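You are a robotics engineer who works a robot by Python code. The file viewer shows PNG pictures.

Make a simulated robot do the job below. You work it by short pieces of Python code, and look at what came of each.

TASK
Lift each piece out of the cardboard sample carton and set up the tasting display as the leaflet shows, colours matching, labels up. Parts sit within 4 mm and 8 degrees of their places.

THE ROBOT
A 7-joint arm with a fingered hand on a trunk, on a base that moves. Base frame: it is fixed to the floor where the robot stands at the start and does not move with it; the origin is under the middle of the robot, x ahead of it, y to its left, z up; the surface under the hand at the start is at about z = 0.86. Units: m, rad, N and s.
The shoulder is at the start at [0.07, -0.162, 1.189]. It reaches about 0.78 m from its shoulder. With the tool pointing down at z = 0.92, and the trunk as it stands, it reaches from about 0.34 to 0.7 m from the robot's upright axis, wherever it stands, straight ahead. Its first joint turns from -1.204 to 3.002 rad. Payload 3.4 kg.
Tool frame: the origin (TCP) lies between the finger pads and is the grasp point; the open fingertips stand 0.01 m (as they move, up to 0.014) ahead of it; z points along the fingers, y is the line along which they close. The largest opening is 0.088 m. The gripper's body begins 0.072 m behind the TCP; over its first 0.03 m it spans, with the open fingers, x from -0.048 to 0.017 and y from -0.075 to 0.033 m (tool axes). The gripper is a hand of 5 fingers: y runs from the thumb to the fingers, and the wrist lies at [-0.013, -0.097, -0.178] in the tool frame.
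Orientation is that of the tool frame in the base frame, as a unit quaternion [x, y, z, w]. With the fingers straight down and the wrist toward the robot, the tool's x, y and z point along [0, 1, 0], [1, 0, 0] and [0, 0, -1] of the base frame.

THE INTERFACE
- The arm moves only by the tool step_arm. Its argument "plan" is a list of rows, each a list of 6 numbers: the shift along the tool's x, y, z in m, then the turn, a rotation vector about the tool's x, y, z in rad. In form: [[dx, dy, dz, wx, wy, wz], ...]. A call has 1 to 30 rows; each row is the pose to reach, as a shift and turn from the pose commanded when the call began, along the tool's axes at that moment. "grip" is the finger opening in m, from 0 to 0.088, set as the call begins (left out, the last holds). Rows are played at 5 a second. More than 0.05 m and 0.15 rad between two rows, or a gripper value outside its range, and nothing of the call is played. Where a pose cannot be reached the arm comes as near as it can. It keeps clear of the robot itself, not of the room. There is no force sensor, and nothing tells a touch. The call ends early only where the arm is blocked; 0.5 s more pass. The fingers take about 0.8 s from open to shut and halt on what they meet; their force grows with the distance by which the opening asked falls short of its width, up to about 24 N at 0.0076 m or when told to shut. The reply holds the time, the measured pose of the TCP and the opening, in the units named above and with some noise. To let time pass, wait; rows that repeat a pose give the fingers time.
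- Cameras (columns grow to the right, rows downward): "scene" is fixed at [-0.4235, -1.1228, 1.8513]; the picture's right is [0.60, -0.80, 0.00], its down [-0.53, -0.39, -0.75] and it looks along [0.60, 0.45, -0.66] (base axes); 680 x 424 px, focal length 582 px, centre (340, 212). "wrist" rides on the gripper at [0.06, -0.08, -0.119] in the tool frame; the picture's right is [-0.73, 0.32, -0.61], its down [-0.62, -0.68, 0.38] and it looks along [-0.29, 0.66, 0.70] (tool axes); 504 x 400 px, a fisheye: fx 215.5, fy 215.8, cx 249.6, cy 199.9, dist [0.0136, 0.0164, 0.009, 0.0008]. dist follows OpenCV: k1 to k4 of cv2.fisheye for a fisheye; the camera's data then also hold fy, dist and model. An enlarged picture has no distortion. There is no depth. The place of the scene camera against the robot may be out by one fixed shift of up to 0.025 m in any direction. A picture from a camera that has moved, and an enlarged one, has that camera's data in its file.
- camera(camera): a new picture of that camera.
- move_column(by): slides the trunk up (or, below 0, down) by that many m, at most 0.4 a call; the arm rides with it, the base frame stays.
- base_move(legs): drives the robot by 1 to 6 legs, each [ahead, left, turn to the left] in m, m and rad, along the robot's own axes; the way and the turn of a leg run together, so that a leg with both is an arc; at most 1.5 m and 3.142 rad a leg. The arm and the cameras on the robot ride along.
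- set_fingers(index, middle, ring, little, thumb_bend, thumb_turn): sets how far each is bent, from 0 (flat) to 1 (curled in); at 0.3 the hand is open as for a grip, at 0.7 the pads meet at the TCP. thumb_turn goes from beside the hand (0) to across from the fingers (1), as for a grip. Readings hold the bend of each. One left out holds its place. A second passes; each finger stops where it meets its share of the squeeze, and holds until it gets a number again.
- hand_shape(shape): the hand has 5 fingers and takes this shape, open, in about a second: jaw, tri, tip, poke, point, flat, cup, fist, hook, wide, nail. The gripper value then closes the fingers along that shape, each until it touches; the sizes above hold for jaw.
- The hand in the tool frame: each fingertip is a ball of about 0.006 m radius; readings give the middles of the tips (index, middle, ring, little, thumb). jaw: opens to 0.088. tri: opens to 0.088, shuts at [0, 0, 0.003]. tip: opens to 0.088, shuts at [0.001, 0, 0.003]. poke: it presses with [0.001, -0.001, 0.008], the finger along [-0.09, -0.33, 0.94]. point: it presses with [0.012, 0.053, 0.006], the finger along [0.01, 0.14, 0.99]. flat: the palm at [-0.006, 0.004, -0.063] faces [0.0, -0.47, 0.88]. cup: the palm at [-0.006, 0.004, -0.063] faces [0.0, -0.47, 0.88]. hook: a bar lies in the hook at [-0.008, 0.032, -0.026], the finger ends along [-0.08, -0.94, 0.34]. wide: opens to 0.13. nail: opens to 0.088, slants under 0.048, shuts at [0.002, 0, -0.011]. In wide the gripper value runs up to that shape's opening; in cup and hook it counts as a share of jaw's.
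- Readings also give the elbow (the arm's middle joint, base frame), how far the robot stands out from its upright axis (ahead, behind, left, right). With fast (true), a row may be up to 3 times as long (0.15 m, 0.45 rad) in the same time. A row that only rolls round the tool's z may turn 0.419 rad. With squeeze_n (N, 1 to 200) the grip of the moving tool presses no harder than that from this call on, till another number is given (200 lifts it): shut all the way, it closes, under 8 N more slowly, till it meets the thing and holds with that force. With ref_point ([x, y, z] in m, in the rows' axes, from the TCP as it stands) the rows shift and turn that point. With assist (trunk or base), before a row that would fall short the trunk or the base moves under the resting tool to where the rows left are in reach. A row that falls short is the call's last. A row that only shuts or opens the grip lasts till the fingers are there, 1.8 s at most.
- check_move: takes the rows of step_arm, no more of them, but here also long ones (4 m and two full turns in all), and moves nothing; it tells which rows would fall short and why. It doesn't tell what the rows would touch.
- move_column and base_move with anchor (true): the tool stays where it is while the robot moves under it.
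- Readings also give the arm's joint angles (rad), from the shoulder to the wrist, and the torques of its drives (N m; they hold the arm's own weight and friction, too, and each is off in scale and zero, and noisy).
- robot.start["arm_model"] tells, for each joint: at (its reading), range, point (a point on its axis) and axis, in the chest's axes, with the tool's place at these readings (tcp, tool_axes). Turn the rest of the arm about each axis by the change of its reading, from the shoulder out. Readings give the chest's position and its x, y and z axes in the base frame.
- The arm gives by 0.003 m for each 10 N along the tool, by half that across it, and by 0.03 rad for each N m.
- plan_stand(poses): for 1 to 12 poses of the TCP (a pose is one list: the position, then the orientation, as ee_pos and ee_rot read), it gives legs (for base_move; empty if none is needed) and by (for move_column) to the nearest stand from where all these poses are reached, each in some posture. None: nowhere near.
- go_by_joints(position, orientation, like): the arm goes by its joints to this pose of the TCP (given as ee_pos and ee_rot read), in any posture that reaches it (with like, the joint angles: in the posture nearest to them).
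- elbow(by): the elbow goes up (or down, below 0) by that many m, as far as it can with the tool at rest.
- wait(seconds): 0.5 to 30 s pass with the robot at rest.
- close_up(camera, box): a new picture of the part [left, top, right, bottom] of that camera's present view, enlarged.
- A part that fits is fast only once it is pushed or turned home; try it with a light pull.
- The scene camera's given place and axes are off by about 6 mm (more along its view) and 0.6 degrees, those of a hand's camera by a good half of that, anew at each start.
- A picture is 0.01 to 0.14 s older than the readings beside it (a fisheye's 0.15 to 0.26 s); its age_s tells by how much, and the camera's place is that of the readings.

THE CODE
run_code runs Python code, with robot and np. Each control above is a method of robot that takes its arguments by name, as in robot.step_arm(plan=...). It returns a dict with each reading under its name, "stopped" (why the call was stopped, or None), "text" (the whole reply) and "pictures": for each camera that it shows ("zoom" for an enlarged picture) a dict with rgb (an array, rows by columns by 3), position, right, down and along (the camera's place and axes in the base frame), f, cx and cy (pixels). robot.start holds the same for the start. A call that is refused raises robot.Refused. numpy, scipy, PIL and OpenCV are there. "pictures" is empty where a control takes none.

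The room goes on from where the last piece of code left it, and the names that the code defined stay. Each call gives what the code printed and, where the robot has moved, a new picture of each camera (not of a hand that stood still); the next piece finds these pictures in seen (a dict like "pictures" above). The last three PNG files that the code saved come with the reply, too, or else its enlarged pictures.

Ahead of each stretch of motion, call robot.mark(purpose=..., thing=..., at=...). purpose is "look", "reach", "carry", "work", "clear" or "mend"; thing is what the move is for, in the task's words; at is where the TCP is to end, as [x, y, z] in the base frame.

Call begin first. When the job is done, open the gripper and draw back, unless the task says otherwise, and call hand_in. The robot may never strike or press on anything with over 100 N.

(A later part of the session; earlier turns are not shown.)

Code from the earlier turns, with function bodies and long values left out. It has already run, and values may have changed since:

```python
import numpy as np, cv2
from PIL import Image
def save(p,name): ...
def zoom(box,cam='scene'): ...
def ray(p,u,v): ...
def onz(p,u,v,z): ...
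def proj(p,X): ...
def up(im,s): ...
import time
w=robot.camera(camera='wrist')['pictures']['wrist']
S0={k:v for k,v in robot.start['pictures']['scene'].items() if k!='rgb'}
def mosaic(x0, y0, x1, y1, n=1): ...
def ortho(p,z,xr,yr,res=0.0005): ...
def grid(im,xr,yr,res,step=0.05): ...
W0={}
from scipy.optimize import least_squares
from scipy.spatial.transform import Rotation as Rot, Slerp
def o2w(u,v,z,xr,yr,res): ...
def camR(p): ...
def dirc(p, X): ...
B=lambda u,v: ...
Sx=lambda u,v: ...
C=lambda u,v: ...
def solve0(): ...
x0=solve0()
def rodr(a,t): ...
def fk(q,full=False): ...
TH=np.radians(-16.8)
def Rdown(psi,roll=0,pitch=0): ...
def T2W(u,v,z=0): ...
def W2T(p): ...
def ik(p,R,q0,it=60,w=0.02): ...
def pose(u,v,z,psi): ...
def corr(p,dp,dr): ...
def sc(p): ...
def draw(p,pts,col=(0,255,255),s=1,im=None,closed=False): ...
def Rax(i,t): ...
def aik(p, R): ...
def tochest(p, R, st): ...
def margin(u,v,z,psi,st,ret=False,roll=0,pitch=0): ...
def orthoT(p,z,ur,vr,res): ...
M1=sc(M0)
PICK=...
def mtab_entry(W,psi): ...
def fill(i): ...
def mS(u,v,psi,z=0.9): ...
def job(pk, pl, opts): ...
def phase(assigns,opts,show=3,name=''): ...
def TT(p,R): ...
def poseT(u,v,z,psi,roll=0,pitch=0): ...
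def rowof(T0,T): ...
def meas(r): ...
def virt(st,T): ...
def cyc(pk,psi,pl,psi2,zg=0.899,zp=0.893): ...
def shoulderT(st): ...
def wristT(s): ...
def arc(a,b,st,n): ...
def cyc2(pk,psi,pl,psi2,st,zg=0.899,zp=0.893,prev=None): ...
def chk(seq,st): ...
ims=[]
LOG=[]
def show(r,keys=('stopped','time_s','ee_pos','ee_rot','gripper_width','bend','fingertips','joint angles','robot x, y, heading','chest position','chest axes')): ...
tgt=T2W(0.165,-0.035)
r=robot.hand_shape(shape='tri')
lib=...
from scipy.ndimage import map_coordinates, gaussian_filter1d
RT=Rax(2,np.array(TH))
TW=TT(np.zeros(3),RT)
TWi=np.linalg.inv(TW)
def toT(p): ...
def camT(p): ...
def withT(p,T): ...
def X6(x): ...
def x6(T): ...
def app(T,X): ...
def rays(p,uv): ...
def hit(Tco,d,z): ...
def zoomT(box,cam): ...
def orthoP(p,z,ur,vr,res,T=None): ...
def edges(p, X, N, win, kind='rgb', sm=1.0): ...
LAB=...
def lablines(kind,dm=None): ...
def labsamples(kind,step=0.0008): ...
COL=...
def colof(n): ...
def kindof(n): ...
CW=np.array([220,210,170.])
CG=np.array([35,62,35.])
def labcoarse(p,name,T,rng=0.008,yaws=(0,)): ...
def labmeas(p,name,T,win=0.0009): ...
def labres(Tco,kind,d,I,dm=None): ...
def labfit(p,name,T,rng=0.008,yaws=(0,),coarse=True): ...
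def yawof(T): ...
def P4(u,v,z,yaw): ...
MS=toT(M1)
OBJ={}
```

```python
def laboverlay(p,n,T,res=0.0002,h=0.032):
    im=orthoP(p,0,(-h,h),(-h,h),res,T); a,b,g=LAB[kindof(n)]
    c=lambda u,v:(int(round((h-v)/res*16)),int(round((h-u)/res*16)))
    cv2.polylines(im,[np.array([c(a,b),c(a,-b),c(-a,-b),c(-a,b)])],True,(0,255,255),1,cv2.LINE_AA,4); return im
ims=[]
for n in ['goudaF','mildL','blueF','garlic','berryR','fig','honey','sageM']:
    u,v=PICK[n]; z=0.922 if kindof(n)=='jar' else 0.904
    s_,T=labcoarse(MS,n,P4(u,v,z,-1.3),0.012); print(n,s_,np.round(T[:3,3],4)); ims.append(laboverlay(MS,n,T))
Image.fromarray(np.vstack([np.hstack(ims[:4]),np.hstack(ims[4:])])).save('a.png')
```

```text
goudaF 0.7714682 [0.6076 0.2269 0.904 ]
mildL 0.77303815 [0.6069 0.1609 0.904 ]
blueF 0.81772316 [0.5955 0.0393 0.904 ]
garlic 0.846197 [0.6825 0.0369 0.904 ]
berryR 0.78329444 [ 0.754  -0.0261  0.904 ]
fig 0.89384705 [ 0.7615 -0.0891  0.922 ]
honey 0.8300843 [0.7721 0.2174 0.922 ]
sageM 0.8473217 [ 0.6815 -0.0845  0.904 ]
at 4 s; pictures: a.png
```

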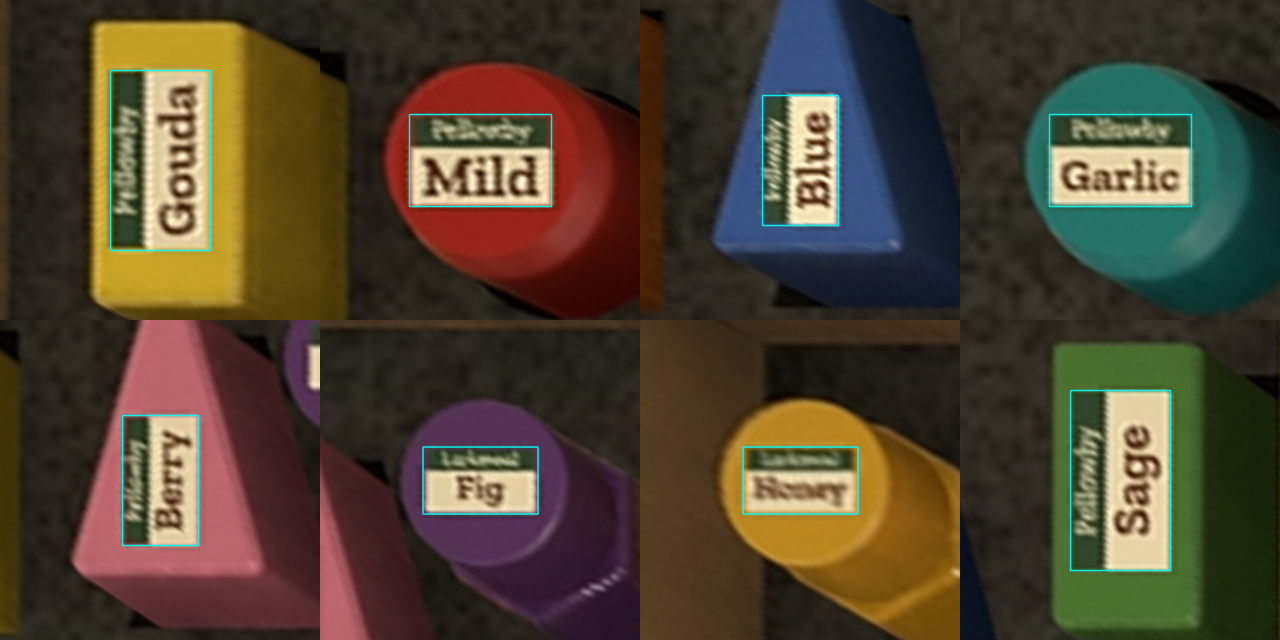

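```python
lib2=r'''
def edges(p,X,N,win,kind='rgb',sm=0.8):
    u0=proj(p,X); u1=proj(p,X+N*1e-4); dn=(u1-u0)/1e-4; ppm=np.linalg.norm(dn,axis=1); e=dn/ppm[:,None]
    H,W=p['rgb'].shape[:2]; front=((X-p['position'])@p['along'])>0.02
    ins=(u0[:,0]>0)&(u0[:,1]>0)&(u0[:,0]<W)&(u0[:,1]<H)&front
    if ins.sum()==0: return u0,ins,np.zeros(len(X))
    wp=np.clip(win*ppm,1.0,25); L=wp[ins].max()+4; s=np.arange(-L,L+0.01,0.25); n=len(s)
    uv=u0[:,None,:]+s[None,:,None]*e[:,None,:]
    ok=ins&(uv[...,0].min(1)>2)&(uv[...,1].min(1)>2)&(uv[...,0].max(1)<W-3)&(uv[...,1].max(1)<H-3)
    uf=np.clip(np.nan_to_num(uv),-5,32000).astype(np.float32)
    pr=cv2.remap(p['rgb'],uf[...,0],uf[...,1],cv2.INTER_CUBIC).astype(float); sig=sm*4
    G=lambda c:gaussian_filter1d(c,sig,axis=1,order=1,mode='nearest')
    if isinstance(kind,str) and kind=='rgb': g=np.linalg.norm(G(pr),axis=2)
    elif isinstance(kind,str):
        g=-G(np.linalg.norm(pr/(pr.mean(2,keepdims=True)+12)-np.array([1.0,0.96,0.78]),axis=2)*255)
    else: g=-G(np.einsum('ijk,ik->ij',pr,np.broadcast_to(kind,(len(X),3))))
    gg=g*np.exp(-0.5*(s[None]/(1.5*wp[:,None]))**2)*(abs(s)[None]<=wp[:,None]+0.3)
    i=np.clip(gg.argmax(1),4,n-5); a=np.arange(len(X))
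    for _ in range(2): i=i+np.argmax(np.stack([g[a,i-1],g[a,i],g[a,i+1]]),0)-1
    y0,y1,y2=g[a,i-1],g[a,i],g[a,i+1]; ok&=(y1>=y0)&(y1>=y2)
    off=s[i]+np.clip(0.5*(y0-y2)/np.minimum(y0-2*y1+y2,-1e-9),-1,1)*0.25
    return u0+off[:,None]*e,ok,y1*sig*2.5*1.5
# ---- pockets. shape: list of (normal, distance) of the wall, or a radius
def shape(kind,D):
    if kind=='c': return None,D['c'][0]
    if kind=='b': return np.array([[1,0],[-1,0],[0,1],[0,-1.]]),np.array([D['b'][0],D['b'][0],D['b'][1],D['b'][1]])
    if kind=='w':
        a=D['w'][3]; return np.array([[1,0],[-1,0],[np.sin(a),np.cos(a)],[np.sin(a),-np.cos(a)]]),np.array([D['w'][0],D['w'][1],D['w'][2],D['w'][2]])
    if kind=='x':
        a=np.radians(30+60*np.arange(6)); return np.c_[np.cos(a),np.sin(a)],np.full(6,D['x'][0])
def sd(kind,D,x):
    n,d=shape(kind,D)
    return np.linalg.norm(x,axis=1)-d if n is None else (x@n.T-d).max(1)
def levels(D,kind):
    dep,ch,cw,ins=D['lv']
    if kind=='x': dep=D['x'][1]
    return [(0,cw),(-ch,0),(-dep,-ins)]
def pocksd(Tco,kind,D,d):
    return np.array([sd(kind,D,hit(Tco,d,z))-o for z,o in levels(D,kind)])
def outline(kind,D,o,step=0.0015,cut=0.0015):
    n,d=shape(kind,D)
    if n is None:
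        a=np.arange(0,2*np.pi,step/d); N=np.c_[np.cos(a),np.sin(a)]; return N*(d+o),N
    X=[];N=[]
    for i in range(len(n)):
        t=np.array([-n[i,1],n[i,0]]); x=n[i]*(d[i]+o)+np.arange(-0.06,0.06,step)[:,None]*t
        r=x@n.T-d-o; r[:,i]=-1; k=r.max(1)<-cut; X.append(x[k]); N.append(np.tile(n[i],(k.sum(),1)))
    return np.concatenate(X),np.concatenate(N)
def pocksamples(p,T,kind,D):
    Tco=np.linalg.inv(T)@camT(p); Xs=[];Ns=[]
    for li,(z,o) in enumerate(levels(D,kind)):
        if kind=='c' and li==2: continue
        x,n=outline(kind,D,o); X=np.c_[x,np.full(len(x),z)]; d=(X-Tco[:3,3])@Tco[:3,:3]
        S=pocksd(Tco,kind,D,d); k=(S.argmax(0)==li)&((S[2]<-0.002) if li<2 else (S[:2].max(0)<-0.002))
        Xs.append(X[k]); Ns.append(np.c_[n,np.zeros(len(n))][k])
    return app(T,np.concatenate(Xs)),np.concatenate(Ns)@T[:3,:3].T
def pockmeas(p,T,kind,D,col,win):
    X,N=pocksamples(p,T,kind,D)
    if len(X)==0: return np.zeros((0,3))
    c=np.array(col,float); gr=np.array([1,0.96,0.78]); gr/=np.linalg.norm(gr); dv=c-(c@gr)*gr; nn=np.linalg.norm(dv)
    uv,ok,st=edges(p,X,N,win,dv/nn); ok&=st>0.3*nn
    # the colour just inside must be the pocket's
    ui=np.clip(np.nan_to_num(proj(p,X-N*(win+0.0012))),-5,32000).astype(np.float32); ci=cv2.remap(p['rgb'],ui[None,:,0],ui[None,:,1],cv2.INTER_LINEAR)[0].astype(float)
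    ok&=(ci@c)/(np.linalg.norm(ci,axis=1)*np.linalg.norm(c)+1e-6)>0.975
    return rays(p,uv[ok])
'''
exec(lib2); open('lib2.py','w').write(lib2)
for n,(u,v) in PICK.items():
    z=0.922 if kindof(n)=='jar' else 0.904
    f=labfit(MS,n,P4(u,v,z,-1.3),0.012,(-3,0,3)); OBJ[n]=f['T']
    print(n,np.round(f['T'][:3,3],4),round(yawof(f['T']),1),'%.2f %.2f %.2f'%(f['score'],f['rms'],f['frac']))
r=robot.camera(camera='wrist'); w=r['pictures']['wrist']; print(r['text'][:200]); 
print(np.round(np.linalg.inv(meas(LOG[-1]))@camT(w),4))
W1=[zoomT(b,'wrist') for b in ([110,160,210,260],[165,160,265,260],[140,230,240,330],[175,210,275,310],[60,285,180,400])]
ims=[]
for z in W1[:4]:
    im=z['rgb'].copy()
    for n,T in OBJ.items():
        a,b,g=LAB[kindof(n)]; draw(z,app(T,[[a,b,0],[a,-b,0],[-a,-b,0],[-a,b,0]]),im=im,closed=True)
    ims.append(im)
Image.fromarray(np.hstack(ims[:3])).save('a.png')
```

```text
goudaF [0.6078 0.2271 0.904 ] -1.6 0.77 0.24 0.96
mildL [0.6067 0.1607 0.904 ] -1.8 0.77 0.26 0.87
chedF [0.6073 0.1018 0.904 ] -1.5 0.84 0.16 0.98
blueF [0.5957 0.0394 0.904 ] -1.7 0.82 0.17 0.95
sageF [ 0.6055 -0.0211  0.904 ] -1.7 0.84 0.19 0.96
mildR [ 0.5992 -0.0823  0.904 ] -1.6 0.77 0.26 0.80
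blueL [0.6809 0.2247 0.904 ] -1.8 0.82 0.19 0.93
chedM [0.6895 0.1634 0.904 ] -1.6 0.84 0.18 0.96
garlic [0.6824 0.0368 0.904 ] -1.8 0.85 0.28 0.93
blueR [ 0.674  -0.0199  0.904 ] -1.6 0.82 0.17 0.96
sageM [ 0.6815 -0.0846  0.904 ] -1.7 0.85 0.20 0.97
honey [0.7719 0.2174 0.922 ] -1.8 0.83 0.28 0.78
berryL [0.7586 0.1573 0.904 ] -2.0 0.79 0.22 0.99
chutney [0.7673 0.0959 0.922 ] -1.8 0.90 0.28 0.85
goudaB [0.7657 0.0375 0.904 ] -1.6 0.78 0.20 0.99
berryR [ 0.754  -0.0262  0.904 ] -1.9 0.78 0.19 1.00
fig [ 0.7614 -0.0892  0.922 ] -1.7 0.89 0.30 0.87
taken
[[-0.7257 -0.6239 -0.29    0.0582]
 [ 0.3231 -0.6811  0.657  -0.0795]
 [-0.6074  0.3831  0.6959 -0.1192]
 [ 0.      0.      0.      1.    ]]
at 4 s; pictures: a.png
```

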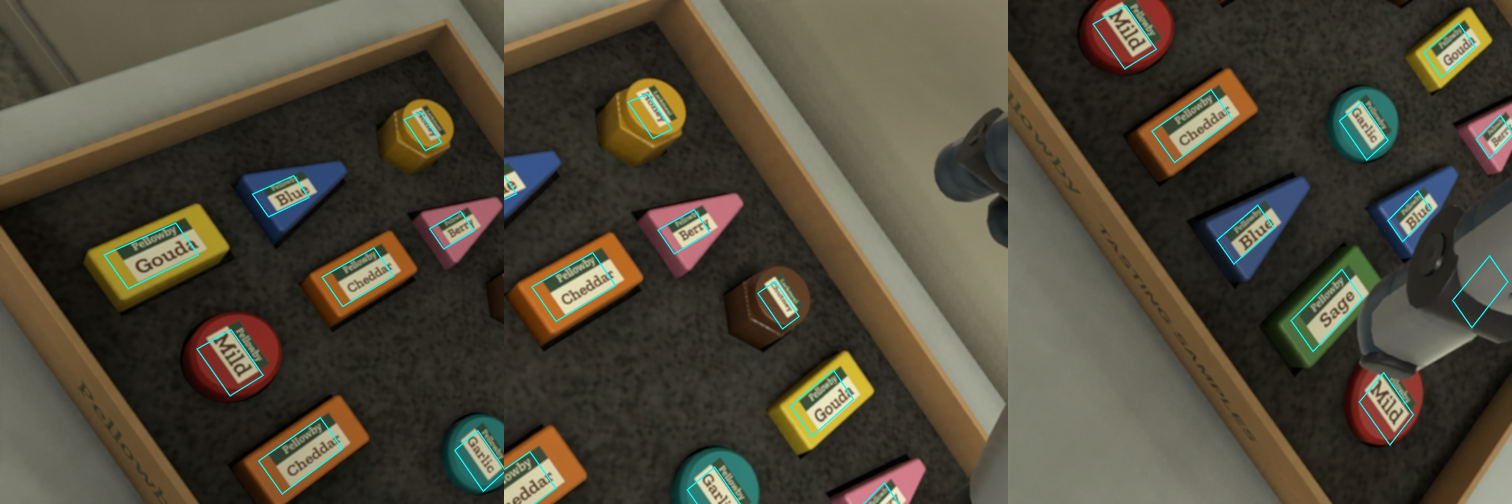

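```python
lib3=r'''
from scipy.sparse import lil_matrix
PCOL={'c1':(165,40,32),'c2':(40,125,115),'c3':(165,40,32),'w1':(60,85,140),'w2':(205,110,120),'w3':(60,85,140),'w4':(60,85,140),'w5':(205,110,120),
'b1':(205,105,35),'b2':(75,125,50),'b3':(220,180,45),'b4':(205,105,35),'b5':(220,180,45),'b6':(75,125,50),'x1':(175,120,25),'x2':(85,45,95),'x3':(95,58,38)}
def viewT(st,Pm):
    S=STA[st]
    if S['cam']=='scene':
        T=S['T'].copy(); x=Pm['scene']; T[:3,3]+=x[:3]; T[:3,:3]=Rot.from_rotvec(x[3:]).as_matrix()@T[:3,:3]; return T
    T=S['T']@X6(Pm['he']); x=Pm['st_'+st]; T[:3,3]+=x[:3]; T[:3,:3]=Rot.from_rotvec(x[3:]).as_matrix()@T[:3,:3]
    if S['base']: b=Pm['base_'+S['base']]; T=P4(b[0],b[1],0,np.degrees(b[2]))@T
    return T
def objT(n,Pm):
    if n in PCOL:
        b=Pm['shelf' if n[0]=='x' else 'board']; x=Pm[n]
        return P4(b[0],b[1],b[2],np.degrees(b[3]))@P4(x[0],x[1],0,np.degrees(x[2]))
    x=Pm[n]; return P4(x[0],x[1],Pm['z_'+kindof(n)][0],np.degrees(x[2]))
def Dof(Pm): return {k:Pm['D_'+k] for k in('c','b','w','x','lv')}
def deps(st,n):
    S=STA[st]; d=['scene'] if S['cam']=='scene' else ['he','st_'+st]+(['base_'+S['base']] if S['base'] else [])
    return d+([n,'shelf' if n[0]=='x' else 'board','D_'+n[0],'D_lv'] if n in PCOL else [n,'z_'+kindof(n),'L_'+kindof(n)])
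def blockres(o,Pm):
    Tco=np.linalg.inv(objT(o['n'],Pm))@viewT(o['st'],Pm)
    if o['n'] in PCOL: return pocksd(Tco,o['n'][0],Dof(Pm),o['d']).max(0)/o['sig']
    k=kindof(o['n']); return labres(Tco,k,o['d'],o['I'],Pm['L_'+k])/o['sig']
def addstation(st,pics,base='',sp=0.0007,sr=0.002):
    STA[st]=dict(cam=pics[0]['cam'],T=camT(pics[0]),pics=pics,base=base)
    if pics[0]['cam']!='scene': PAR['st_'+st]=np.zeros(6); PRI['st_'+st]=(np.zeros(6),np.array([sp]*3+[sr]*3))
def vp(st,i=0): return withT(STA[st]['pics'][i],viewT(st,PAR))
def observe(st,names,win=0.001,rng=0.005,coarse=True):
    global OBS
    OBS=[o for o in OBS if not(o['st']==st and o['n'] in names)]
    for k in LAB: LAB[k]=list(PAR['L_'+k])
    for i in range(len(STA[st]['pics'])):
        p=vp(st,i); H,W=p['rgb'].shape[:2]
        for n in names:
            T=objT(n,PAR); c=proj(p,T[:3,3]); dist=(T[:3,3]-p['position'])@p['along']
            if dist<0.03 or not(0<c[0]<W and 0<c[1]<H): continue
            if n in PCOL:
                d=pockmeas(p,T,n[0],Dof(PAR),PCOL[n],win); I=None
                if len(d)<20: continue
            else:
                f=labfit(p,n,T,rng,coarse=coarse)
                if f is None or f['score']<0.6 or f['frac']<0.55: continue
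                d,I=f['d'],f['I']
            k=np.linspace(0,len(d)-1,min(len(d),40)).astype(int)
            OBS.append(dict(st=st,n=n,d=d[k],I=None if I is None else I[k],sig=0.00012+0.45*dist/p['f']))
def ba(free=None,it=8,obs=None,verbose=True):
    obs=OBS if obs is None else obs
    keys=[k for k in PAR if free is None or k in free]; idx={}; n=0
    for k in keys: idx[k]=np.arange(n,n+len(PAR[k])); n+=len(PAR[k])
    for _ in range(it):
        Hs=np.zeros((n,n)); g=np.zeros(n)
        for k in keys:
            m,s=PRI[k]; Hs[idx[k],idx[k]]+=1/s**2; g[idx[k]]+=(PAR[k]-m)/s**2
        for o in obs:
            ks=[k for k in deps(o['st'],o['n']) if k in idx]
            if not ks: continue
            r=blockres(o,PAR); J=[]
            for k in ks:
                for j in range(len(PAR[k])):
                    PAR[k][j]+=1e-6; J.append((blockres(o,PAR)-r)/1e-6); PAR[k][j]-=1e-6
            J=np.array(J).T; sc_=max(1.0,1.5*np.median(abs(r))); w=1/(1+(r/sc_)**2); ii=np.concatenate([idx[k] for k in ks])
            Hs[np.ix_(ii,ii)]+=J.T@(J*w[:,None]); g[ii]+=J.T@(w*r)
        dx=-np.linalg.solve(Hs,g)
        for k in keys: PAR[k]+=dx[idx[k]]
    Cv=np.sqrt(np.diag(np.linalg.inv(Hs))); SD.update({k:Cv[idx[k]] for k in keys})
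    if verbose:
        for st in dict.fromkeys(o['st'] for o in obs):
            rr=np.concatenate([blockres(o,PAR)*o['sig'] for o in obs if o['st']==st]); print(st,sum(o['st']==st for o in obs),'med %.2f mm'%(1000*np.median(abs(rr))),np.round(PAR.get('st_'+st,np.zeros(1))*1000,1))
def pr(*ks):
    for k in ks: print(k,np.round(PAR[k]*1000,2),'+-',np.round(SD[k]*1000,2))
'''
exec(lib3); open('lib3.py','w').write(lib3)
np.set_printoptions(suppress=True,linewidth=160)
PAR={};PRI={};SD={};STA={};OBS=[]
def par(k,v,s): PAR[k]=np.array(v,float); PRI[k]=(np.array(v,float),np.broadcast_to(np.array(s,float),(len(v),)).copy())
par('scene',[0]*6,[0.015]*3+[0.008]*3); par('he',[0]*6,[0.003]*3+[0.005]*3); par('base_0',[0,0,0],[0.002,0.002,0.003])
par('board',[0.5288,-0.4706,0.8736,0],[0.02,0.02,0.02,0.05]); par('shelf',[0.4008,-0.0346,0.8734,0],[0.02,0.02,0.02,0.05])
pk={'c1':(0.5288,-0.3963,0),'c2':(0.5288,-0.4706,0),'c3':(0.5288,-0.5449,0),'w1':(0.4332,-0.3114,-30),'w2':(0.451,-0.3936,180),'w3':(0.4322,-0.4706,0),'w4':(0.451,-0.5478,180),'w5':(0.4332,-0.6300,30),
'b1':(0.3502,-0.3047,22.4),'b2':(0.3502,-0.3709,13.2),'b3':(0.3502,-0.4372,4.4),'b4':(0.3502,-0.504,-4.4),'b5':(0.3502,-0.5703,-13.2),'b6':(0.3502,-0.6365,-22.4)}
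for k,(u,v,y) in pk.items(): par(k,[u-0.5288,v+0.4706,np.radians(y)],[0.002,0.002,0.02 if k[0]!='c' else 1e-5])
PRI['c2'][1][:2]=1e-5; PRI['c1'][1][0]=PRI['c3'][1][0]=1e-4
for k,v in (('x1',0.0795),('x2',0),('x3',-0.0795)): par(k,[0,v,0],[1e-5,0.002 if v else 1e-5,0.005])
par('D_c',[0.022],0.001); par('D_b',[0.0288,0.0152],0.001); par('D_w',[0.0373,0.0185,0.0143,np.radians(15.8)],[0.001,1e-5,0.001,0.02]); par('D_x',[0.0183,0.0095],0.001)
par('D_lv',[0.0095,0.0025,0.0025,0.0015],0.001)
for n,T in OBJ.items(): par(n,[T[0,3],T[1,3],np.radians(yawof(T))],[0.02,0.02,0.1])
for k in LAB: par('L_'+k,LAB[k],0.001); par('z_'+k,[0.922 if k=='jar' else 0.904],0.01)
addstation('S0',[MS])
w0=[]
for z in W0.values():
    z=toT(z); z['cx']-=0.5; z['cy']-=0.5; z['cam']='wrist'; w0.append(z)
addstation('W0',w0[:3],base='0'); addstation('W1',W1)
PAR['st_W0'][3:]=RT.T@x0[6:9]
ALLP=list(PCOL); t=time.time()
for win in (0.003,0.0015,0.001):
    for st in STA: observe(st,list(OBJ)+ALLP,win,0.008)
    ba(it=5); print(time.time()-t)
pr('scene','he','base_0','board','shelf','z_bar','z_round','z_wedge','z_jar','D_c','D_b','D_w','D_x','D_lv','L_bar','L_round','L_wedge','L_jar')
```

```text
S0 34 med 0.07 mm [0.]
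W0 20 med 0.16 mm [ 0.3 -0.1  0.8  0.9  0.6  0.4]
W1 29 med 0.09 mm [-0.4  0.1 -0.9 -1.2 -0.1 -0.3]
3.6514806747436523
S0 34 med 0.07 mm [0.]
W0 20 med 0.15 mm [ 0.4 -0.1  1.2  0.3  1.5  0.3]
W1 31 med 0.10 mm [-0.4  0.1 -1.3 -0.5 -0.9 -0.3]
7.084357738494873
S0 34 med 0.07 mm [0.]
W0 18 med 0.14 mm [ 0.4 -0.1  1.2  0.1  1.5  0.2]
W1 32 med 0.09 mm [-0.4  0.1 -1.2 -0.5 -0.9 -0.1]
10.591033697128296
scene [ 0.88  2.36 -2.08  0.58 -0.62 -1.45] +- [5.49 4.72 3.1  0.31 0.34 3.73]
he [-0.72  0.09 -0.45 -3.57 -1.64 -2.79] +- [2.49 2.5  2.51 2.55 2.01 2.81]
base_0 [ 3.11 -0.5  -0.86] +- [1.01 1.15 1.95]
board [ 529.86 -470.67  875.03   -1.7 ] +- [3.24 2.94 2.71 3.91]
shelf [402.58 -34.96 874.21  -3.98] +- [2.57 2.56 2.71 3.79]
z_bar [905.53] +- [2.67]
z_round [903.58] +- [2.67]
z_wedge [905.47] +- [2.67]
z_jar [921.35] +- [2.66]
D_c [22.26] +- [0.18]
D_b [29.42 15.62] +- [0.16 0.16]
D_w [ 38.48  18.5   14.51 277.74] +- [0.39 0.01 0.2  1.72]
D_x [17.8  9.5] +- [0.19 0.29]
D_lv [10.85  2.31  1.99  1.2 ] +- [0.26 0.33 0.28 0.18]
L_bar [17.87  9.88  3.  ] +- [0.06 0.03 0.03]
L_round [ 8.94 13.98  2.69] +- [0.04 0.05 0.04]
L_wedge [12.94  7.51  2.25] +- [0.05 0.03 0.04]
L_jar [ 6.49 10.98  1.88] +- [0.04 0.05 0.05]
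at 4 s; pictures: none, as the robot has not moved
```

```python
lib4=r'''
def S2T(s):
    s=np.r_[s,np.zeros(6-len(s))]; return TT(s[:3],Rdown(*np.radians(s[3:6])))
def T2S(T,near=None):
    R=T[:3,:3]; y=R[:,1]; psi=np.degrees(np.arctan2(y[1],y[0]))
    if near is not None: psi=near+(psi-near+180)%360-180
    pit=-np.arcsin(y[2]); Rr=Rdown(np.radians(psi),0,pit).T@R
    return np.r_[T[:3,3],psi,np.degrees(np.arctan2(Rr[0,2],Rr[0,0])),np.degrees(pit)]
def s6(s): return np.r_[s,np.zeros(6-len(s))].astype(float)
def measT(r): return TWi@meas(r)
def standT(r):
    c=RT.T@np.array(r['chest position']); a=r['chest axes'][0]; return (c[0],c[1],np.degrees(np.arctan2(a[1],a[0])-TH),c[2])
def timeit(path,vmax=0.044,wmax=0.138,acc=0.016,vend=0.004,slow=None):
    # path: dense array of states; returns states at rows
    P=np.array(path); dl=np.linalg.norm(np.diff(P[:,:3],axis=0),axis=1); da=np.radians(np.linalg.norm(np.diff(P[:,3:],axis=0),axis=1))
    ds=np.maximum(np.maximum(dl,da*vmax/wmax),1e-9); lim=np.full(len(P),vmax)
    if slow is not None: lim=np.minimum(lim,[slow(p) for p in P])
    v=lim.copy(); v[0]=min(v[0],0.004); v[-1]=min(v[-1],vend)
    for i in range(1,len(P)): v[i]=min(v[i],np.sqrt(v[i-1]**2+2*acc*ds[i-1]))
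    for i in range(len(P)-2,-1,-1): v[i]=min(v[i],np.sqrt(v[i+1]**2+2*acc*ds[i]))
    t=np.r_[0,np.cumsum(ds/(0.5*(v[1:]+v[:-1])))]; n=max(1,int(np.ceil(t[-1]-0.05)))
    tt=np.arange(1,n+1)/n*t[-1]
    return np.stack([np.interp(tt,t,P[:,j]) for j in range(6)],1)
def line(a,b,n=40): a,b=s6(a),s6(b); return [a+(b-a)*t for t in np.linspace(0,1,n)]
def smooth(way,r=0.025):
    # polyline of states with rounded corners
    W=np.array([s6(w) for w in way]); d=np.diff(W,axis=0); L=np.maximum(np.maximum(np.linalg.norm(d[:,:3],axis=1),np.radians(np.linalg.norm(d[:,3:],axis=1))*0.32),1e-9)
    s=np.r_[0,np.cumsum(L)]; h=0.001; n=int(s[-1]/h)+2; q=np.linspace(0,s[-1],n); P=np.stack([np.interp(q,s,W[:,j]) for j in range(6)],1)
    out=P.copy(); C_=np.vstack([np.zeros(6),np.cumsum(P,0)])
    for i in range(n):
        k=min(int(r/h),i,n-1-i); out[i]=(C_[i+k+1]-C_[i-k])/(2*k+1)
    return out
def play(states,check=True,quiet=False,**kw):
    global CS,LAST
    T0=S2T(CS); rows=[rowof(T0,S2T(s)) for s in states]
    if check and len(rows)>1:
        c=robot.check_move(plan=rows)['text']
        if not c.startswith('every'): raise RuntimeError(c)
    r=robot.step_arm(plan=rows,**kw); LAST=r; LOG.append({k:v for k,v in r.items() if k!='pictures'})
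    CS=s6(states[-1]); m=T2S(measT(r),CS[3]); e=m-CS; HIST.append((CS.copy(),m,r['joint angles'],r['joint torques']))
    if not quiet or r['stopped']: print('t',r['time_s'],'rows',len(rows),'stopped',r['stopped'],'cmd',np.round(CS,4),'err mm/deg',np.round(np.r_[e[:3]*1000,e[3:]],1),'w',r['gripper_width'],'chest z',r['chest position'][2])
    if r['stopped']: print(r['text']); raise RuntimeError('stopped')
    return r
def mark(purpose,thing,s): robot.mark(purpose=purpose,thing=thing,at=[round(float(a),4) for a in RT@np.array(s[:3])])
def wzoom(pts,pad=6,minw=60):
    w=toT(robot.camera(camera='wrist')['pictures']['wrist']); uv=proj(w,np.array(pts)); lo=uv.min(0)-pad; hi=uv.max(0)+pad
    c=(lo+hi)/2; h=max((hi-lo).max(),minw)/2; b=np.r_[c-h,c+h]; b=np.clip(b,0,[504,400,504,400]); return zoomT(b,'wrist')
def szoom(c,w=113):
    uv=proj(toT(sc(S0)),np.array(c,float)); x=np.clip(uv[0]-w/2,0,680-w); y=np.clip(uv[1]-w*0.31,0,424-w*0.624)
    z=zoomT([x,y,x+w,y+w*0.62],'scene'); return withT(z,viewT('S0',PAR))
def around(c,r): return np.array(c)[:3]+np.array([[r,r,0],[r,-r,0],[-r,-r,0],[-r,r,0]])
'''
exec(lib4); open('lib4.py','w').write(lib4)
HIST=[]
CS=np.r_[RT.T@np.array([0.5482,-0.0672,1.2527]),np.degrees(0.0483-TH),0,0]; print(CS, T2S(measT(LOG[-1])))
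print(T2S(S2T([0,0,0,30,10,5])))
g=objT('garlic',PAR)[:3,3]; print(g)
hov=[g[0],g[1],0.945,25]
path=smooth([CS,[g[0],g[1],1.0,25],hov],0.05)
rows=timeit(path); print(len(rows))
mark('reach','teal round piece (Garlic)',[g[0],g[1],0.899])
r=play(rows,grip=0.054)
print(r['fingertips'],r['bend'])
```

```text
[ 0.54422549  0.09411536  1.2527     19.56738615  0.          0.        ] [ 0.54408097  0.09459402  1.2526     19.39302133  0.24483048  0.07549963]
[ 0.  0.  0. 30. 10.  5.]
[0.68538845 0.03800756 0.9035827 ]
11
t 7.6 rows 11 stopped None cmd [ 0.6854  0.038   0.945  25.      0.      0.    ] err mm/deg [-1.3  0.6  0.2 -0.   0.3 -0.2] w 0.054 chest z 1.266
[[0.0061, 0.0319, 0.0026], [-0.0072, 0.0329, 0.0023], [-0.0217, -0.0057, -0.0467], [-0.0293, -0.0078, -0.0519], [-0.0002, -0.0339, 0.0027]] [0.45, 0.45, 0.95, 0.96, 0.46, 0.99]
at 8 s; pictures: scene, wrist
```

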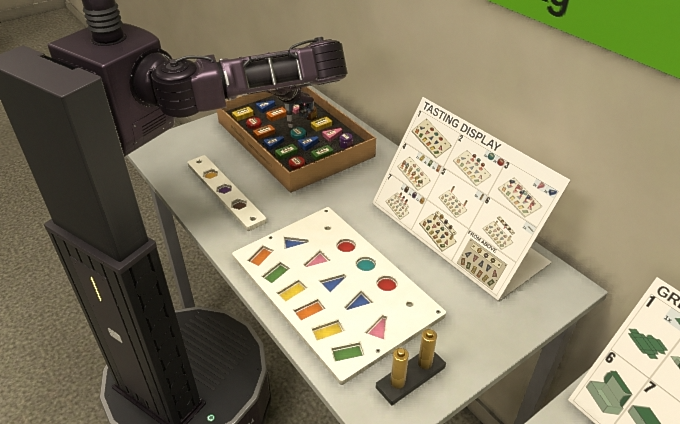

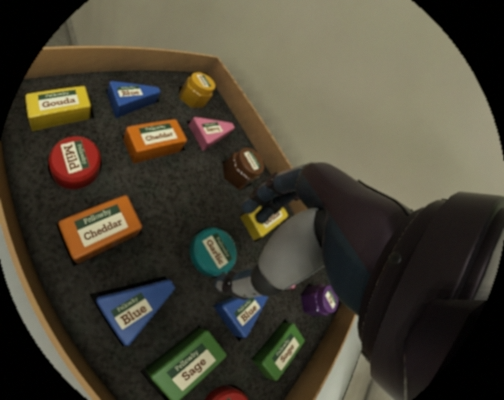

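```python
W2=[zoomT(b,'wrist') for b in ([170,180,300,310],[110,60,270,200],[40,70,200,230],[50,180,200,350],[140,270,340,400])]
addstation('W2',W2)
for _ in range(2):
    observe('W2',list(OBJ),rng=0.006); ba(it=4)
pr('scene','he','base_0','board','z_bar','z_round','z_wedge','z_jar','garlic')
def tipsoverlay(p,Ttool,tips,s=1,im=None,idx=(0,1,4)):
    im=up(p['rgb'],s) if im is None else im
    for i in idx:
        X=app(Ttool,np.array(tips[i])); d=X-p['position']; d/=np.linalg.norm(d); a=np.cross(d,[0,0,1.]); a/=np.linalg.norm(a); b=np.cross(d,a); t=np.linspace(0,2*np.pi,30)[:,None]
        uv=(proj(p,X+0.006*(a*np.cos(t)+b*np.sin(t)))+0.5)*s-0.5; cv2.polylines(im,[np.round(uv*16).astype(np.int32)],True,(0,255,255),1,cv2.LINE_AA,4)
    return im
Tm=measT(LAST)
zs_=szoom(Tm[:3,3]+[0,0,0.01])
a=tipsoverlay(zs_,Tm,LAST['fingertips'],1.25); b=tipsoverlay(vp('W2',0),Tm,LAST['fingertips'],530/504)
def gam(im,g=0.7): return (255*(im/255.)**g).astype(np.uint8)
Image.fromarray(gam(np.hstack([a,b]))).save('a.png')
print(np.round(np.linalg.inv(Tm)@camT(W2[0]),4)); print(np.round(np.linalg.inv(S2T(CS))@camT(W2[0]),4))
```

```text
S0 34 med 0.07 mm [0.]
W0 18 med 0.15 mm [ 0.3 -0.   0.8  0.2  1.5  0. ]
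W1 32 med 0.09 mm [-0.4  0.3 -1.5 -0.3 -0.9 -0.4]
W2 20 med 0.06 mm [ 0.1 -0.3  0.7 -0.3 -0.   0.7]
S0 34 med 0.07 mm [0.]
W0 18 med 0.14 mm [ 0.3 -0.   0.8  0.2  1.5  0. ]
W1 32 med 0.09 mm [-0.5  0.3 -1.5 -0.3 -0.9 -0.4]
W2 20 med 0.06 mm [ 0.1 -0.3  0.7 -0.3 -0.   0.7]
scene [ 0.45 -0.61 -1.45  0.73 -0.67 -0.51] +- [5.01 4.13 2.9  0.25 0.31 3.18]
he [-0.7   0.22 -1.07 -2.95 -2.26 -3.74] +- [2.45 2.43 2.46 2.16 1.67 2.44]
base_0 [ 2.71 -0.31 -1.01] +- [0.94 1.12 1.82]
board [ 529.93 -471.62  874.03   -0.79] +- [3.11 2.73 2.59 3.39]
z_bar [904.55] +- [2.56]
z_round [902.58] +- [2.56]
z_wedge [904.5] +- [2.56]
z_jar [920.36] +- [2.56]
garlic [685.4   38.32 -27.22] +- [2.45 2.46 4.33]
[[-0.7265 -0.623  -0.2899  0.06  ]
 [ 0.324  -0.6826  0.655  -0.079 ]
 [-0.606   0.3819  0.6978 -0.1192]
 [ 0.      0.      0.      1.    ]]
[[-0.7298 -0.6208 -0.2863  0.0604]
 [ 0.3219 -0.6815  0.6572 -0.0803]
 [-0.6031  0.3875  0.6972 -0.1195]
 [ 0.      0.      0.      1.    ]]
at 8 s; pictures: a.png
```

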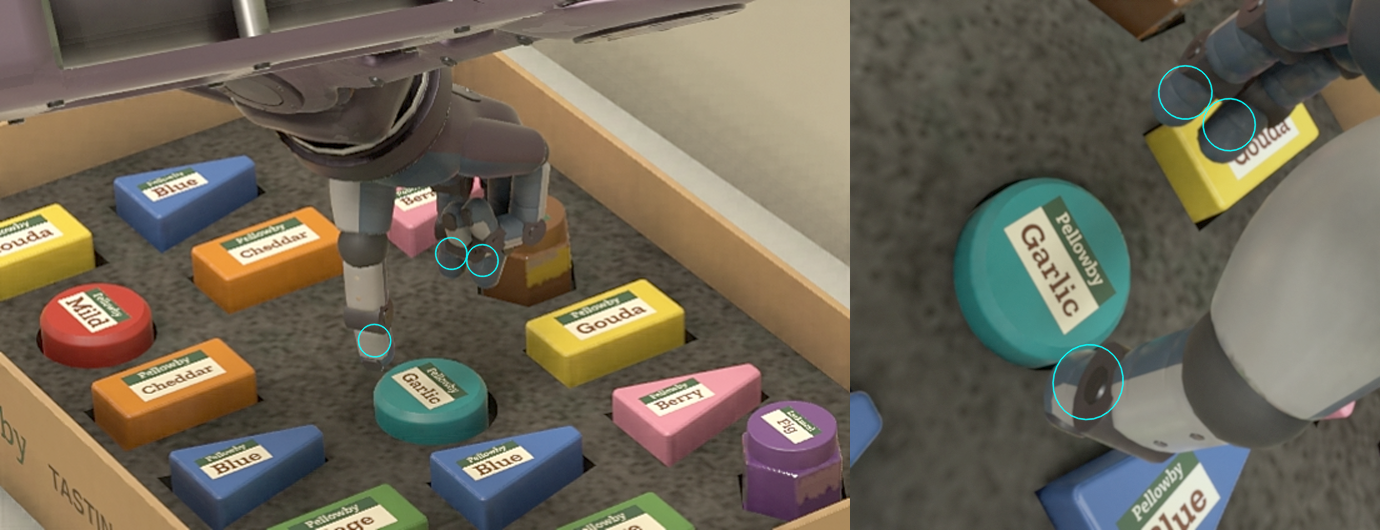

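```python
pa=vp('W2',2); pb=vp('W1',0); pc=vp('W1',2); pd=vp('W2',0)
def planez(p1,p2,c,r,zs):
    out=[]
    for z in zs:
        A=[cv2.GaussianBlur(orthoP(p,z,(c[0]-r,c[0]+r),(c[1]-r,c[1]+r),0.0004).astype(np.float32).mean(2),(0,0),1.5) for p in(p1,p2)]
        A=[a-cv2.GaussianBlur(a,(0,0),8) for a in A]; out.append((A[0]*A[1]).sum()/np.sqrt((A[0]**2).sum()*(A[1]**2).sum()))
    i=np.argmax(out); return round(zs[i],4),round(out[i],2)
zz=np.arange(0.88,0.897,0.00025)
print(planez(pa,vp('S0'),(0.685,0.095),0.015,zz),planez(pa,pc,(0.685,0.10),0.015,zz),planez(vp('W2',1),vp('S0'),(0.69,0.095),0.012,zz))
zf=szoom(Tm[:3,3]+[0,0,0.01],60)
def ticks(p,im,s,idx=(0,1,4)):
    for i in idx:
        t=np.array(LAST['fingertips'][i])
        for dz in (0,0.005,0.010):
            uv=(proj(p,app(Tm,t+[0,0,dz]))+0.5)*s-0.5; cv2.circle(im,tuple(np.round(uv).astype(int)),2,(255,0,0),-1)
    return im
a=ticks(zf,tipsoverlay(zf,Tm,LAST['fingertips'],1.25),1.25)
zw=withT(wzoom(app(Tm,np.array(LAST['fingertips'])[[0,1,4]]),pad=22),viewT('W2',PAR))
b=ticks(zw,tipsoverlay(zw,Tm,LAST['fingertips'],530/504),530/504)
Image.fromarray(gam(np.hstack([a,b]),0.6)).save('a.png')
```

```text
(np.float64(0.8905), np.float32(0.98)) (np.float64(0.8907), np.float32(0.99)) (np.float64(0.8905), np.float32(0.75))
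at 8 s; pictures: a.png
```

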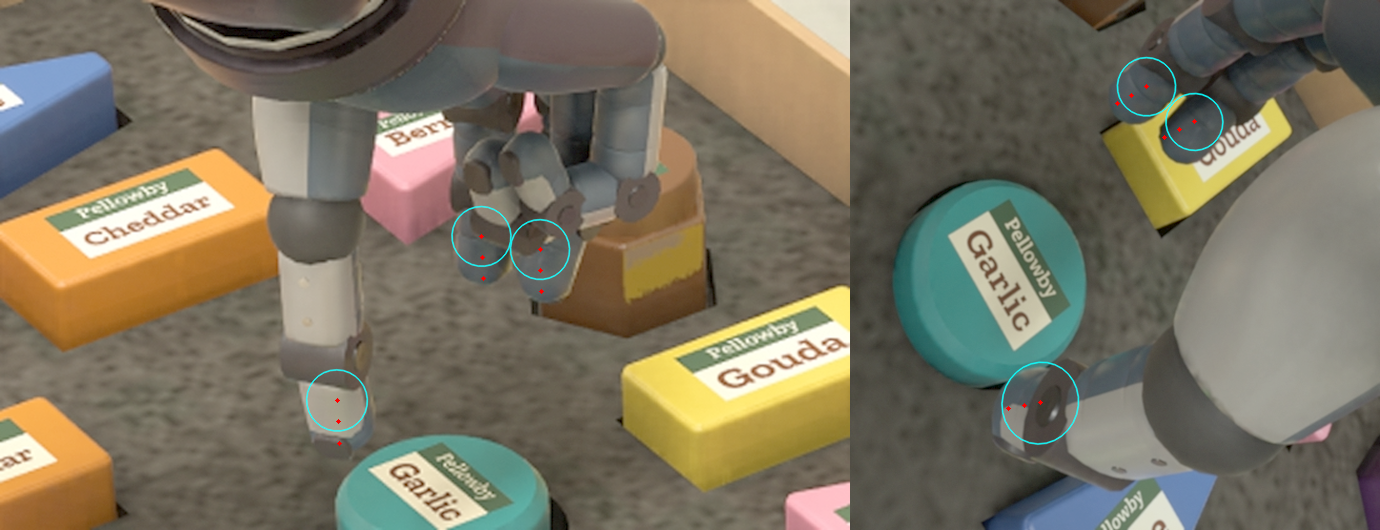

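```python
for i in range(3):
    w=robot.camera(camera='wrist')['pictures']['wrist']; print(w['position'],w['along'],w['age_s'])
print(seen['wrist']['position'],RT@W2[0]['position'])
for L in LOG: print(L['ee_pos'],L['ee_rot'],L['chest position'])
print(LAST['text'])
def fkT(r):
    p,R=fk(np.array(r['joint angles'])); Rc=np.array(r['chest axes']).T
    return TWi@TT(Rc@p+np.array(r['chest position']),Rc@R)
print(T2S(fkT(LAST)),T2S(measT(LAST)))
```

```text
[ 0.579  -0.1134  1.0645] [ 0.6913 -0.1896 -0.6972] 0.181
[ 0.579  -0.1134  1.0645] [ 0.6913 -0.1896 -0.6972] 0.181
[ 0.579  -0.1134  1.0645] [ 0.6913 -0.1896 -0.6972] 0.181
[ 0.579  -0.1134  1.0645] [ 0.579  -0.1134  1.0645]
[0.5498, -0.0669, 1.173] [0.691, 0.723, 0.001, -0.003] [0.1527, -0.0786, 1.1888]
[0.5471, -0.0679, 1.2528] [0.691, 0.723, 0.001, -0.002] [0.1526, -0.0789, 1.2688]
[0.5482, -0.0667, 1.2526] [0.691, 0.723, 0.001, -0.002] [0.1524, -0.0787, 1.2688]
[0.666, -0.1608, 0.9452] [0.655, 0.756, 0.003, -0.001] [0.1529, -0.0793, 1.266]
time_s: 7.6
ee_pos: [0.666, -0.1608, 0.9452]
ee_rot: [0.655, 0.756, 0.003, -0.001]
gripper_width: 0.054
shape: tri
bend: [0.45, 0.45, 0.95, 0.96, 0.46, 0.99]
fingertips: [[0.0061, 0.0319, 0.0026], [-0.0072, 0.0329, 0.0023], [-0.0217, -0.0057, -0.0467], [-0.0293, -0.0078, -0.0519], [-0.0002, -0.0339, 0.0027]]
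joint angles: [1.618, 0.667, -2.169, 1.927, 0.613, -0.925, 1.658]
joint torques: [12.53, -1.16, 5.2, 1.93, -0.35, -0.21, 0.0]
elbow: [0.4936, -0.3926, 1.2629]
joints allow a turn about the tool's z of: [2.094, -0.698]
trunk travel left (down, up): [-0.755, 0.185]
robot x, y, heading: [0.1515, -0.0806, 0.05]
stands out: [0.571, 0.261, 0.261, 0.409]
chest position: [0.1529, -0.0793, 1.266]
chest axes: [[0.9988, 0.0483, -0.0009], [-0.0483, 0.9988, 0.0016], [0.001, -0.0015, 1.0]]
[ 0.68351027  0.03987793  0.94477479 25.01142816  0.36758658 -0.0208383 ] [ 0.6840511   0.0385582   0.9452     24.98804545  0.31162885 -0.18473102]
at 8 s; pictures: none, as the robot has not moved
```

```python
g=objT('garlic',PAR)[:3,3]
tg=[g[0]+0.0005,g[1]-0.0002,0.904,25]
rows=timeit(line(CS,tg),vmax=0.016,acc=0.008,vend=0.002); r=play(rows)
Wg0=wzoom(around(g,0.03)); print(r['fingertips'])
r=play([CS],grip=0.0,squeeze_n=10); print(r['fingertips'],r['bend'])
Wg1=wzoom(around(g,0.03)); Tm=measT(LAST)
zf=szoom(g,60)
Image.fromarray(gam(np.hstack([Wg0['rgb'][40:464],Wg1['rgb'][40:464],zf['rgb']]),0.7)).save('a.png')
```

```text
t 8.8 rows 4 stopped None cmd [ 0.6859  0.0381  0.904  25.      0.      0.    ] err mm/deg [-1.6  2.2 -0.9  0.2  0.4  0.1] w 0.054 chest z 1.266
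[[0.0061, 0.0319, 0.0026], [-0.0072, 0.0329, 0.0023], [-0.0217, -0.0057, -0.0467], [-0.0293, -0.0078, -0.0519], [-0.0002, -0.0339, 0.0027]]
t 10.3 rows 1 stopped None cmd [ 0.6859  0.0381  0.904  25.      0.      0.    ] err mm/deg [-1.2  2.4 -0.8 -0.   0.4 -0.1] w 0.0382 chest z 1.266
[[0.0085, 0.0253, 0.0029], [-0.007, 0.0259, 0.0029], [-0.0205, -0.0056, -0.0497], [-0.0297, -0.0072, -0.055], [-0.0002, -0.0253, 0.0013]] [0.53, 0.52, 0.98, 0.99, 0.53, 1.0]
at 10 s; pictures: scene, wrist, a.png
```

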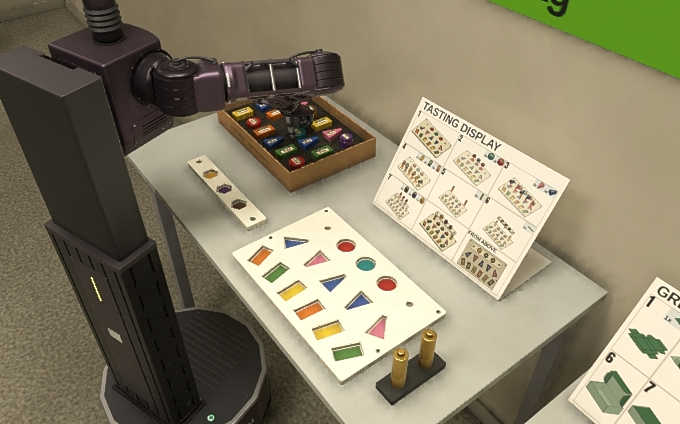

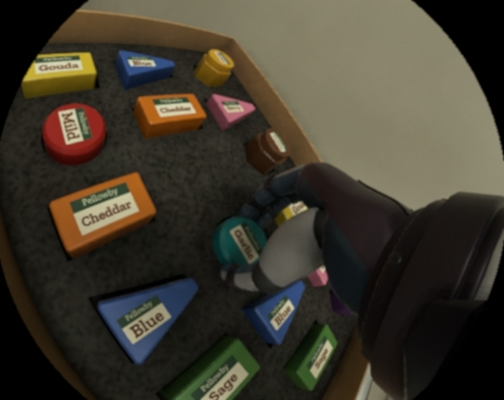

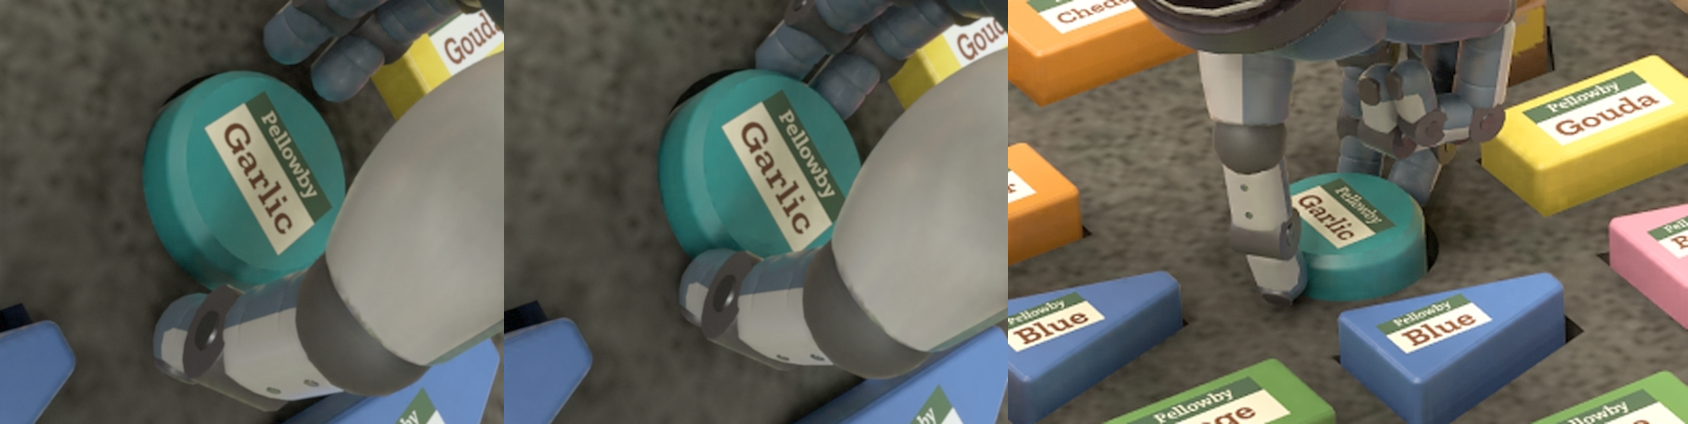

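```python
lib5=r'''
def labfit6(pics,name,T,rng=0.004,prior=(0.004,0.004,0.003,0.08,0.08,0.15),yaws=(0,),coarse=True):
    k=kindof(name); T0=T.copy(); pri=np.array(prior); sco=1
    if coarse: sco,T=labcoarse(pics[0],name,T,rng,yaws)
    T0=T.copy()
    for win in (0.0015,0.001,0.0007):
        Ms=[]
        for p in pics:
            d,I=labmeas(p,name,T,win); dist=(T[:3,3]-p['position'])@p['along']
            if len(I)>15: Ms.append((p,d,I,(0.00006+0.5*dist/p['f'])*1.5))
        if not Ms: return None
        f=lambda x: np.concatenate([labres(np.linalg.inv(T0@X6(x))@camT(p),k,d,I)/sg for p,d,I,sg in Ms])
        x=x6(np.linalg.inv(T0)@T)
        for it in range(8):
            r=f(x); J=np.array([(f(x+1e-6*np.eye(6)[j])-r)/1e-6 for j in range(6)]).T
            w=1/(1+(r/max(0.7,1.5*np.median(abs(r))))**2); Hs=J.T@(J*w[:,None])+np.diag(1/pri**2)
            x=x-np.linalg.solve(Hs,J.T@(w*r)+x/pri**2)
        T=T0@X6(x)
    return dict(T=T,sd=np.sqrt(np.diag(np.linalg.inv(Hs))),n=[len(m[2]) for m in Ms],med=np.median(abs(f(x))),score=sco)
def desc(T): return 'pos %s yaw %.1f tilt(u,v) %s'%(np.round(T[:3,3]*1000,1),yawof(T),np.round(np.degrees(T[:2,2]),1))
def labdraw(p,name,T,s=1,im=None):
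    im=up(p['rgb'],s) if im is None else im
    a,b,g=LAB[kindof(name)]; uv=(proj(p,app(T,[[a,b,0],[a,-b,0],[-a,-b,0],[-a,b,0]]))+0.5)*s-0.5
    cv2.polylines(im,[np.round(uv*16).astype(np.int32)],True,(0,255,255),1,cv2.LINE_AA,4); return im
def localize(st,pics,names,wins=(0.003,0.0015,0.001)):
    addstation(st,pics)
    for win in wins:
        observe(st,names,win,0.005); ba(free=['st_'+st],it=3,obs=[o for o in OBS if o['st']==st],verbose=win==wins[-1])
'''
exec(lib5); open('lib5.py','w').write(lib5)
INC=[n for n in OBJ if n!='garlic']
ex=[zoomT(b,'wrist') for b in ([100,50,300,200],[40,100,210,380])]
localize('G1',[Wg1]+ex,INC)
f=labfit6([vp('G1'),zf],'garlic',objT('garlic',PAR)); print(desc(f['T']),f['sd'],f['n'],f['med']); print(desc(objT('garlic',PAR)))
f1=labfit6([vp('G1')],'garlic',objT('garlic',PAR)); print(desc(f1['T']),f1['sd'],f1['n'],f1['med'])
# mount from readings
MOUNT=X6(np.mean([x6(np.linalg.inv(a)@b) for a,b in [(TWi@meas(robot.start),camT(w0[0])),(measT(LOG[2]),camT(W1[0])),(measT(LOG[3]),camT(W2[0])),(measT(LOG[4]),camT(Wg0)),(measT(LOG[5]),camT(Wg1))]],0)); print(np.round(MOUNT,4))
for a,b in [(TWi@meas(robot.start),camT(w0[0])),(measT(LOG[2]),camT(W1[0])),(measT(LOG[3]),camT(W2[0])),(measT(LOG[4]),camT(Wg0)),(measT(LOG[5]),camT(Wg1))]: print(np.round(x6(np.linalg.inv(a@MOUNT)@b)*1000,1))
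```

```text
G1 14 med 0.11 mm [-1.4  0.4  2.9 -1.6 -0.3 -0.5]
pos [685.3  37.7 902.8] yaw -2.2 tilt(u,v) [-0.5  0.6] [0.00004204 0.00004085 0.00004576 0.00257519 0.00323191 0.00308685] [134, 132] 0.20963660472399498
pos [685.4  38.3 902.6] yaw -1.6 tilt(u,v) [0. 0.]
pos [685.8  37.6 902.2] yaw -2.2 tilt(u,v) [-0.9  0.7] [0.00031858 0.00007148 0.0003885  0.01213347 0.00570468 0.00934727] [134] 0.12851900953520745
[[-0.7259 -0.6234 -0.2906  0.0597]
 [ 0.3225 -0.6816  0.6568 -0.0791]
 [-0.6075  0.3831  0.6958 -0.1185]
 [ 0.      0.      0.      1.    ]]
[-1.4 -0.2  0.4  0.2  2.4 -0.7]
[ 1.4  1.  -0.3  0.5 -0.4 -0.5]
[ 0.3 -0.5 -0.5 -1.5 -2.2 -0.1]
[-0.3 -0.2  0.2  0.3  1.1  1.8]
[ 0.  -0.1  0.2  0.6 -0.8 -0.5]
at 10 s; pictures: 235_zoom.png, 236_zoom.png
```

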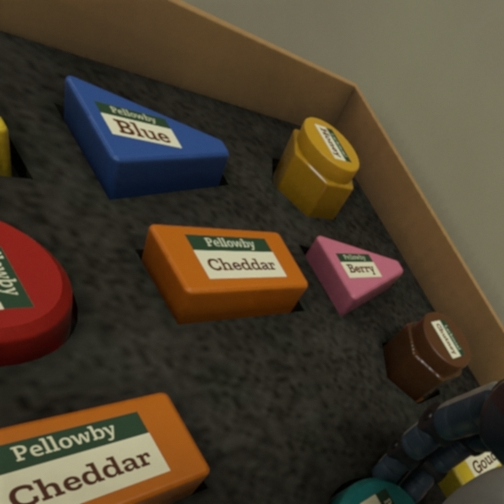

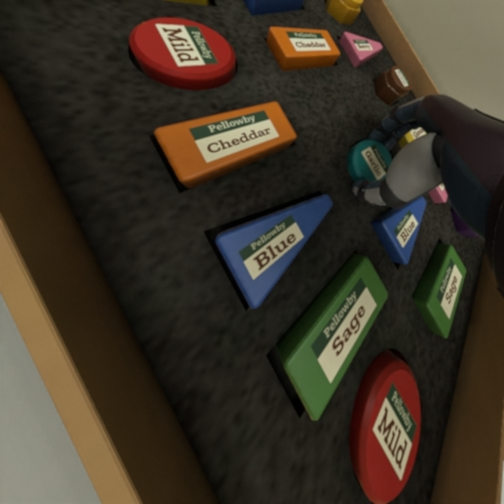

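```python
for h in HIST: print(np.round(h[0],4),h[2],h[3])
f0=labfit6([withT(Wg0,camT(Wg0)@X6(PAR['he']))],'garlic',objT('garlic',PAR)); print('before closing, by readings',desc(f0['T']))
f0=labfit6([withT(Wg1,camT(Wg1)@X6(PAR['he']))],'garlic',objT('garlic',PAR)); print('after closing, by readings',desc(f0['T']))
f0=labfit6([withT(W2[0],camT(W2[0])@X6(PAR['he']))],'garlic',objT('garlic',PAR)); print('hover, by readings',desc(f0['T']))
print([ (o['n'],round(1000*np.median(abs(blockres(o,PAR)*o['sig'])),2)) for o in OBS if o['st']=='G1'])
OBS0=list(OBS); PAR0={k:v.copy() for k,v in PAR.items()}
ba(it=4); pr('scene','he','z_bar','z_round','board')
def tiny(): Image.fromarray(np.zeros((8,8,3),np.uint8)).save('t.png')
```

```text
[ 0.6854  0.038   0.945  25.      0.      0.    ] [1.618, 0.667, -2.169, 1.927, 0.613, -0.925, 1.658] [12.53, -1.16, 5.2, 1.93, -0.35, -0.21, 0.0]
[ 0.6859  0.0381  0.904  25.      0.      0.    ] [1.497, 0.637, -2.155, 1.841, 0.513, -0.899, 1.691] [11.98, -0.77, 5.33, 2.31, -0.44, -0.2, 0.01]
[ 0.6859  0.0381  0.904  25.      0.      0.    ] [1.497, 0.637, -2.155, 1.841, 0.511, -0.899, 1.693] [11.86, -0.74, 4.75, 2.44, -0.21, -0.07, -0.04]
before closing, by readings pos [686.7  38.6 895.9] yaw -1.4 tilt(u,v) [ 0.  -0.2]
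after closing, by readings pos [687.1  37.5 899.3] yaw -2.2 tilt(u,v) [-0.8  0.5]
hover, by readings pos [685.7  38.6 901.3] yaw -1.5 tilt(u,v) [-0.  -0.1]
[('blueL', np.float64(0.08)), ('chedM', np.float64(0.07)), ('honey', np.float64(0.13)), ('berryL', np.float64(0.11)), ('chutney', np.float64(0.16)), ('mildL', np.float64(0.09)), ('chedF', np.float64(0.07)), ('blueF', np.float64(0.06)), ('sageF', np.float64(0.07)), ('mildR', np.float64(0.06)), ('chedM', np.float64(0.28)), ('blueR', np.float64(0.26)), ('sageM', np.float64(0.18)), ('berryL', np.float64(0.32))]
S0 34 med 0.07 mm [0.]
W0 18 med 0.14 mm [ 0.3 -0.   0.4  0.6  1.5  0. ]
W1 32 med 0.09 mm [-0.3  0.3 -1.7 -0.  -0.9 -0.3]
W2 20 med 0.05 mm [ 0.7 -0.5 -0.4  0.1  0.1  0.8]
G1 14 med 0.10 mm [-0.8  0.2  1.6 -1.2 -0.2 -0.3]
scene [-0.78 -4.31  0.16  0.77 -0.59 -0.28] +- [4.89 3.95 2.85 0.24 0.3  3.05]
he [-0.77 -0.2  -1.49 -3.22 -2.21 -4.08] +- [2.44 2.41 2.45 2.03 1.54 2.32]
z_bar [903.36] +- [2.54]
z_round [901.38] +- [2.54]
board [ 530.22 -473.06  872.78   -0.54] +- [3.08 2.67 2.56 3.27]
at 10 s; pictures: none, as the robot has not moved
```

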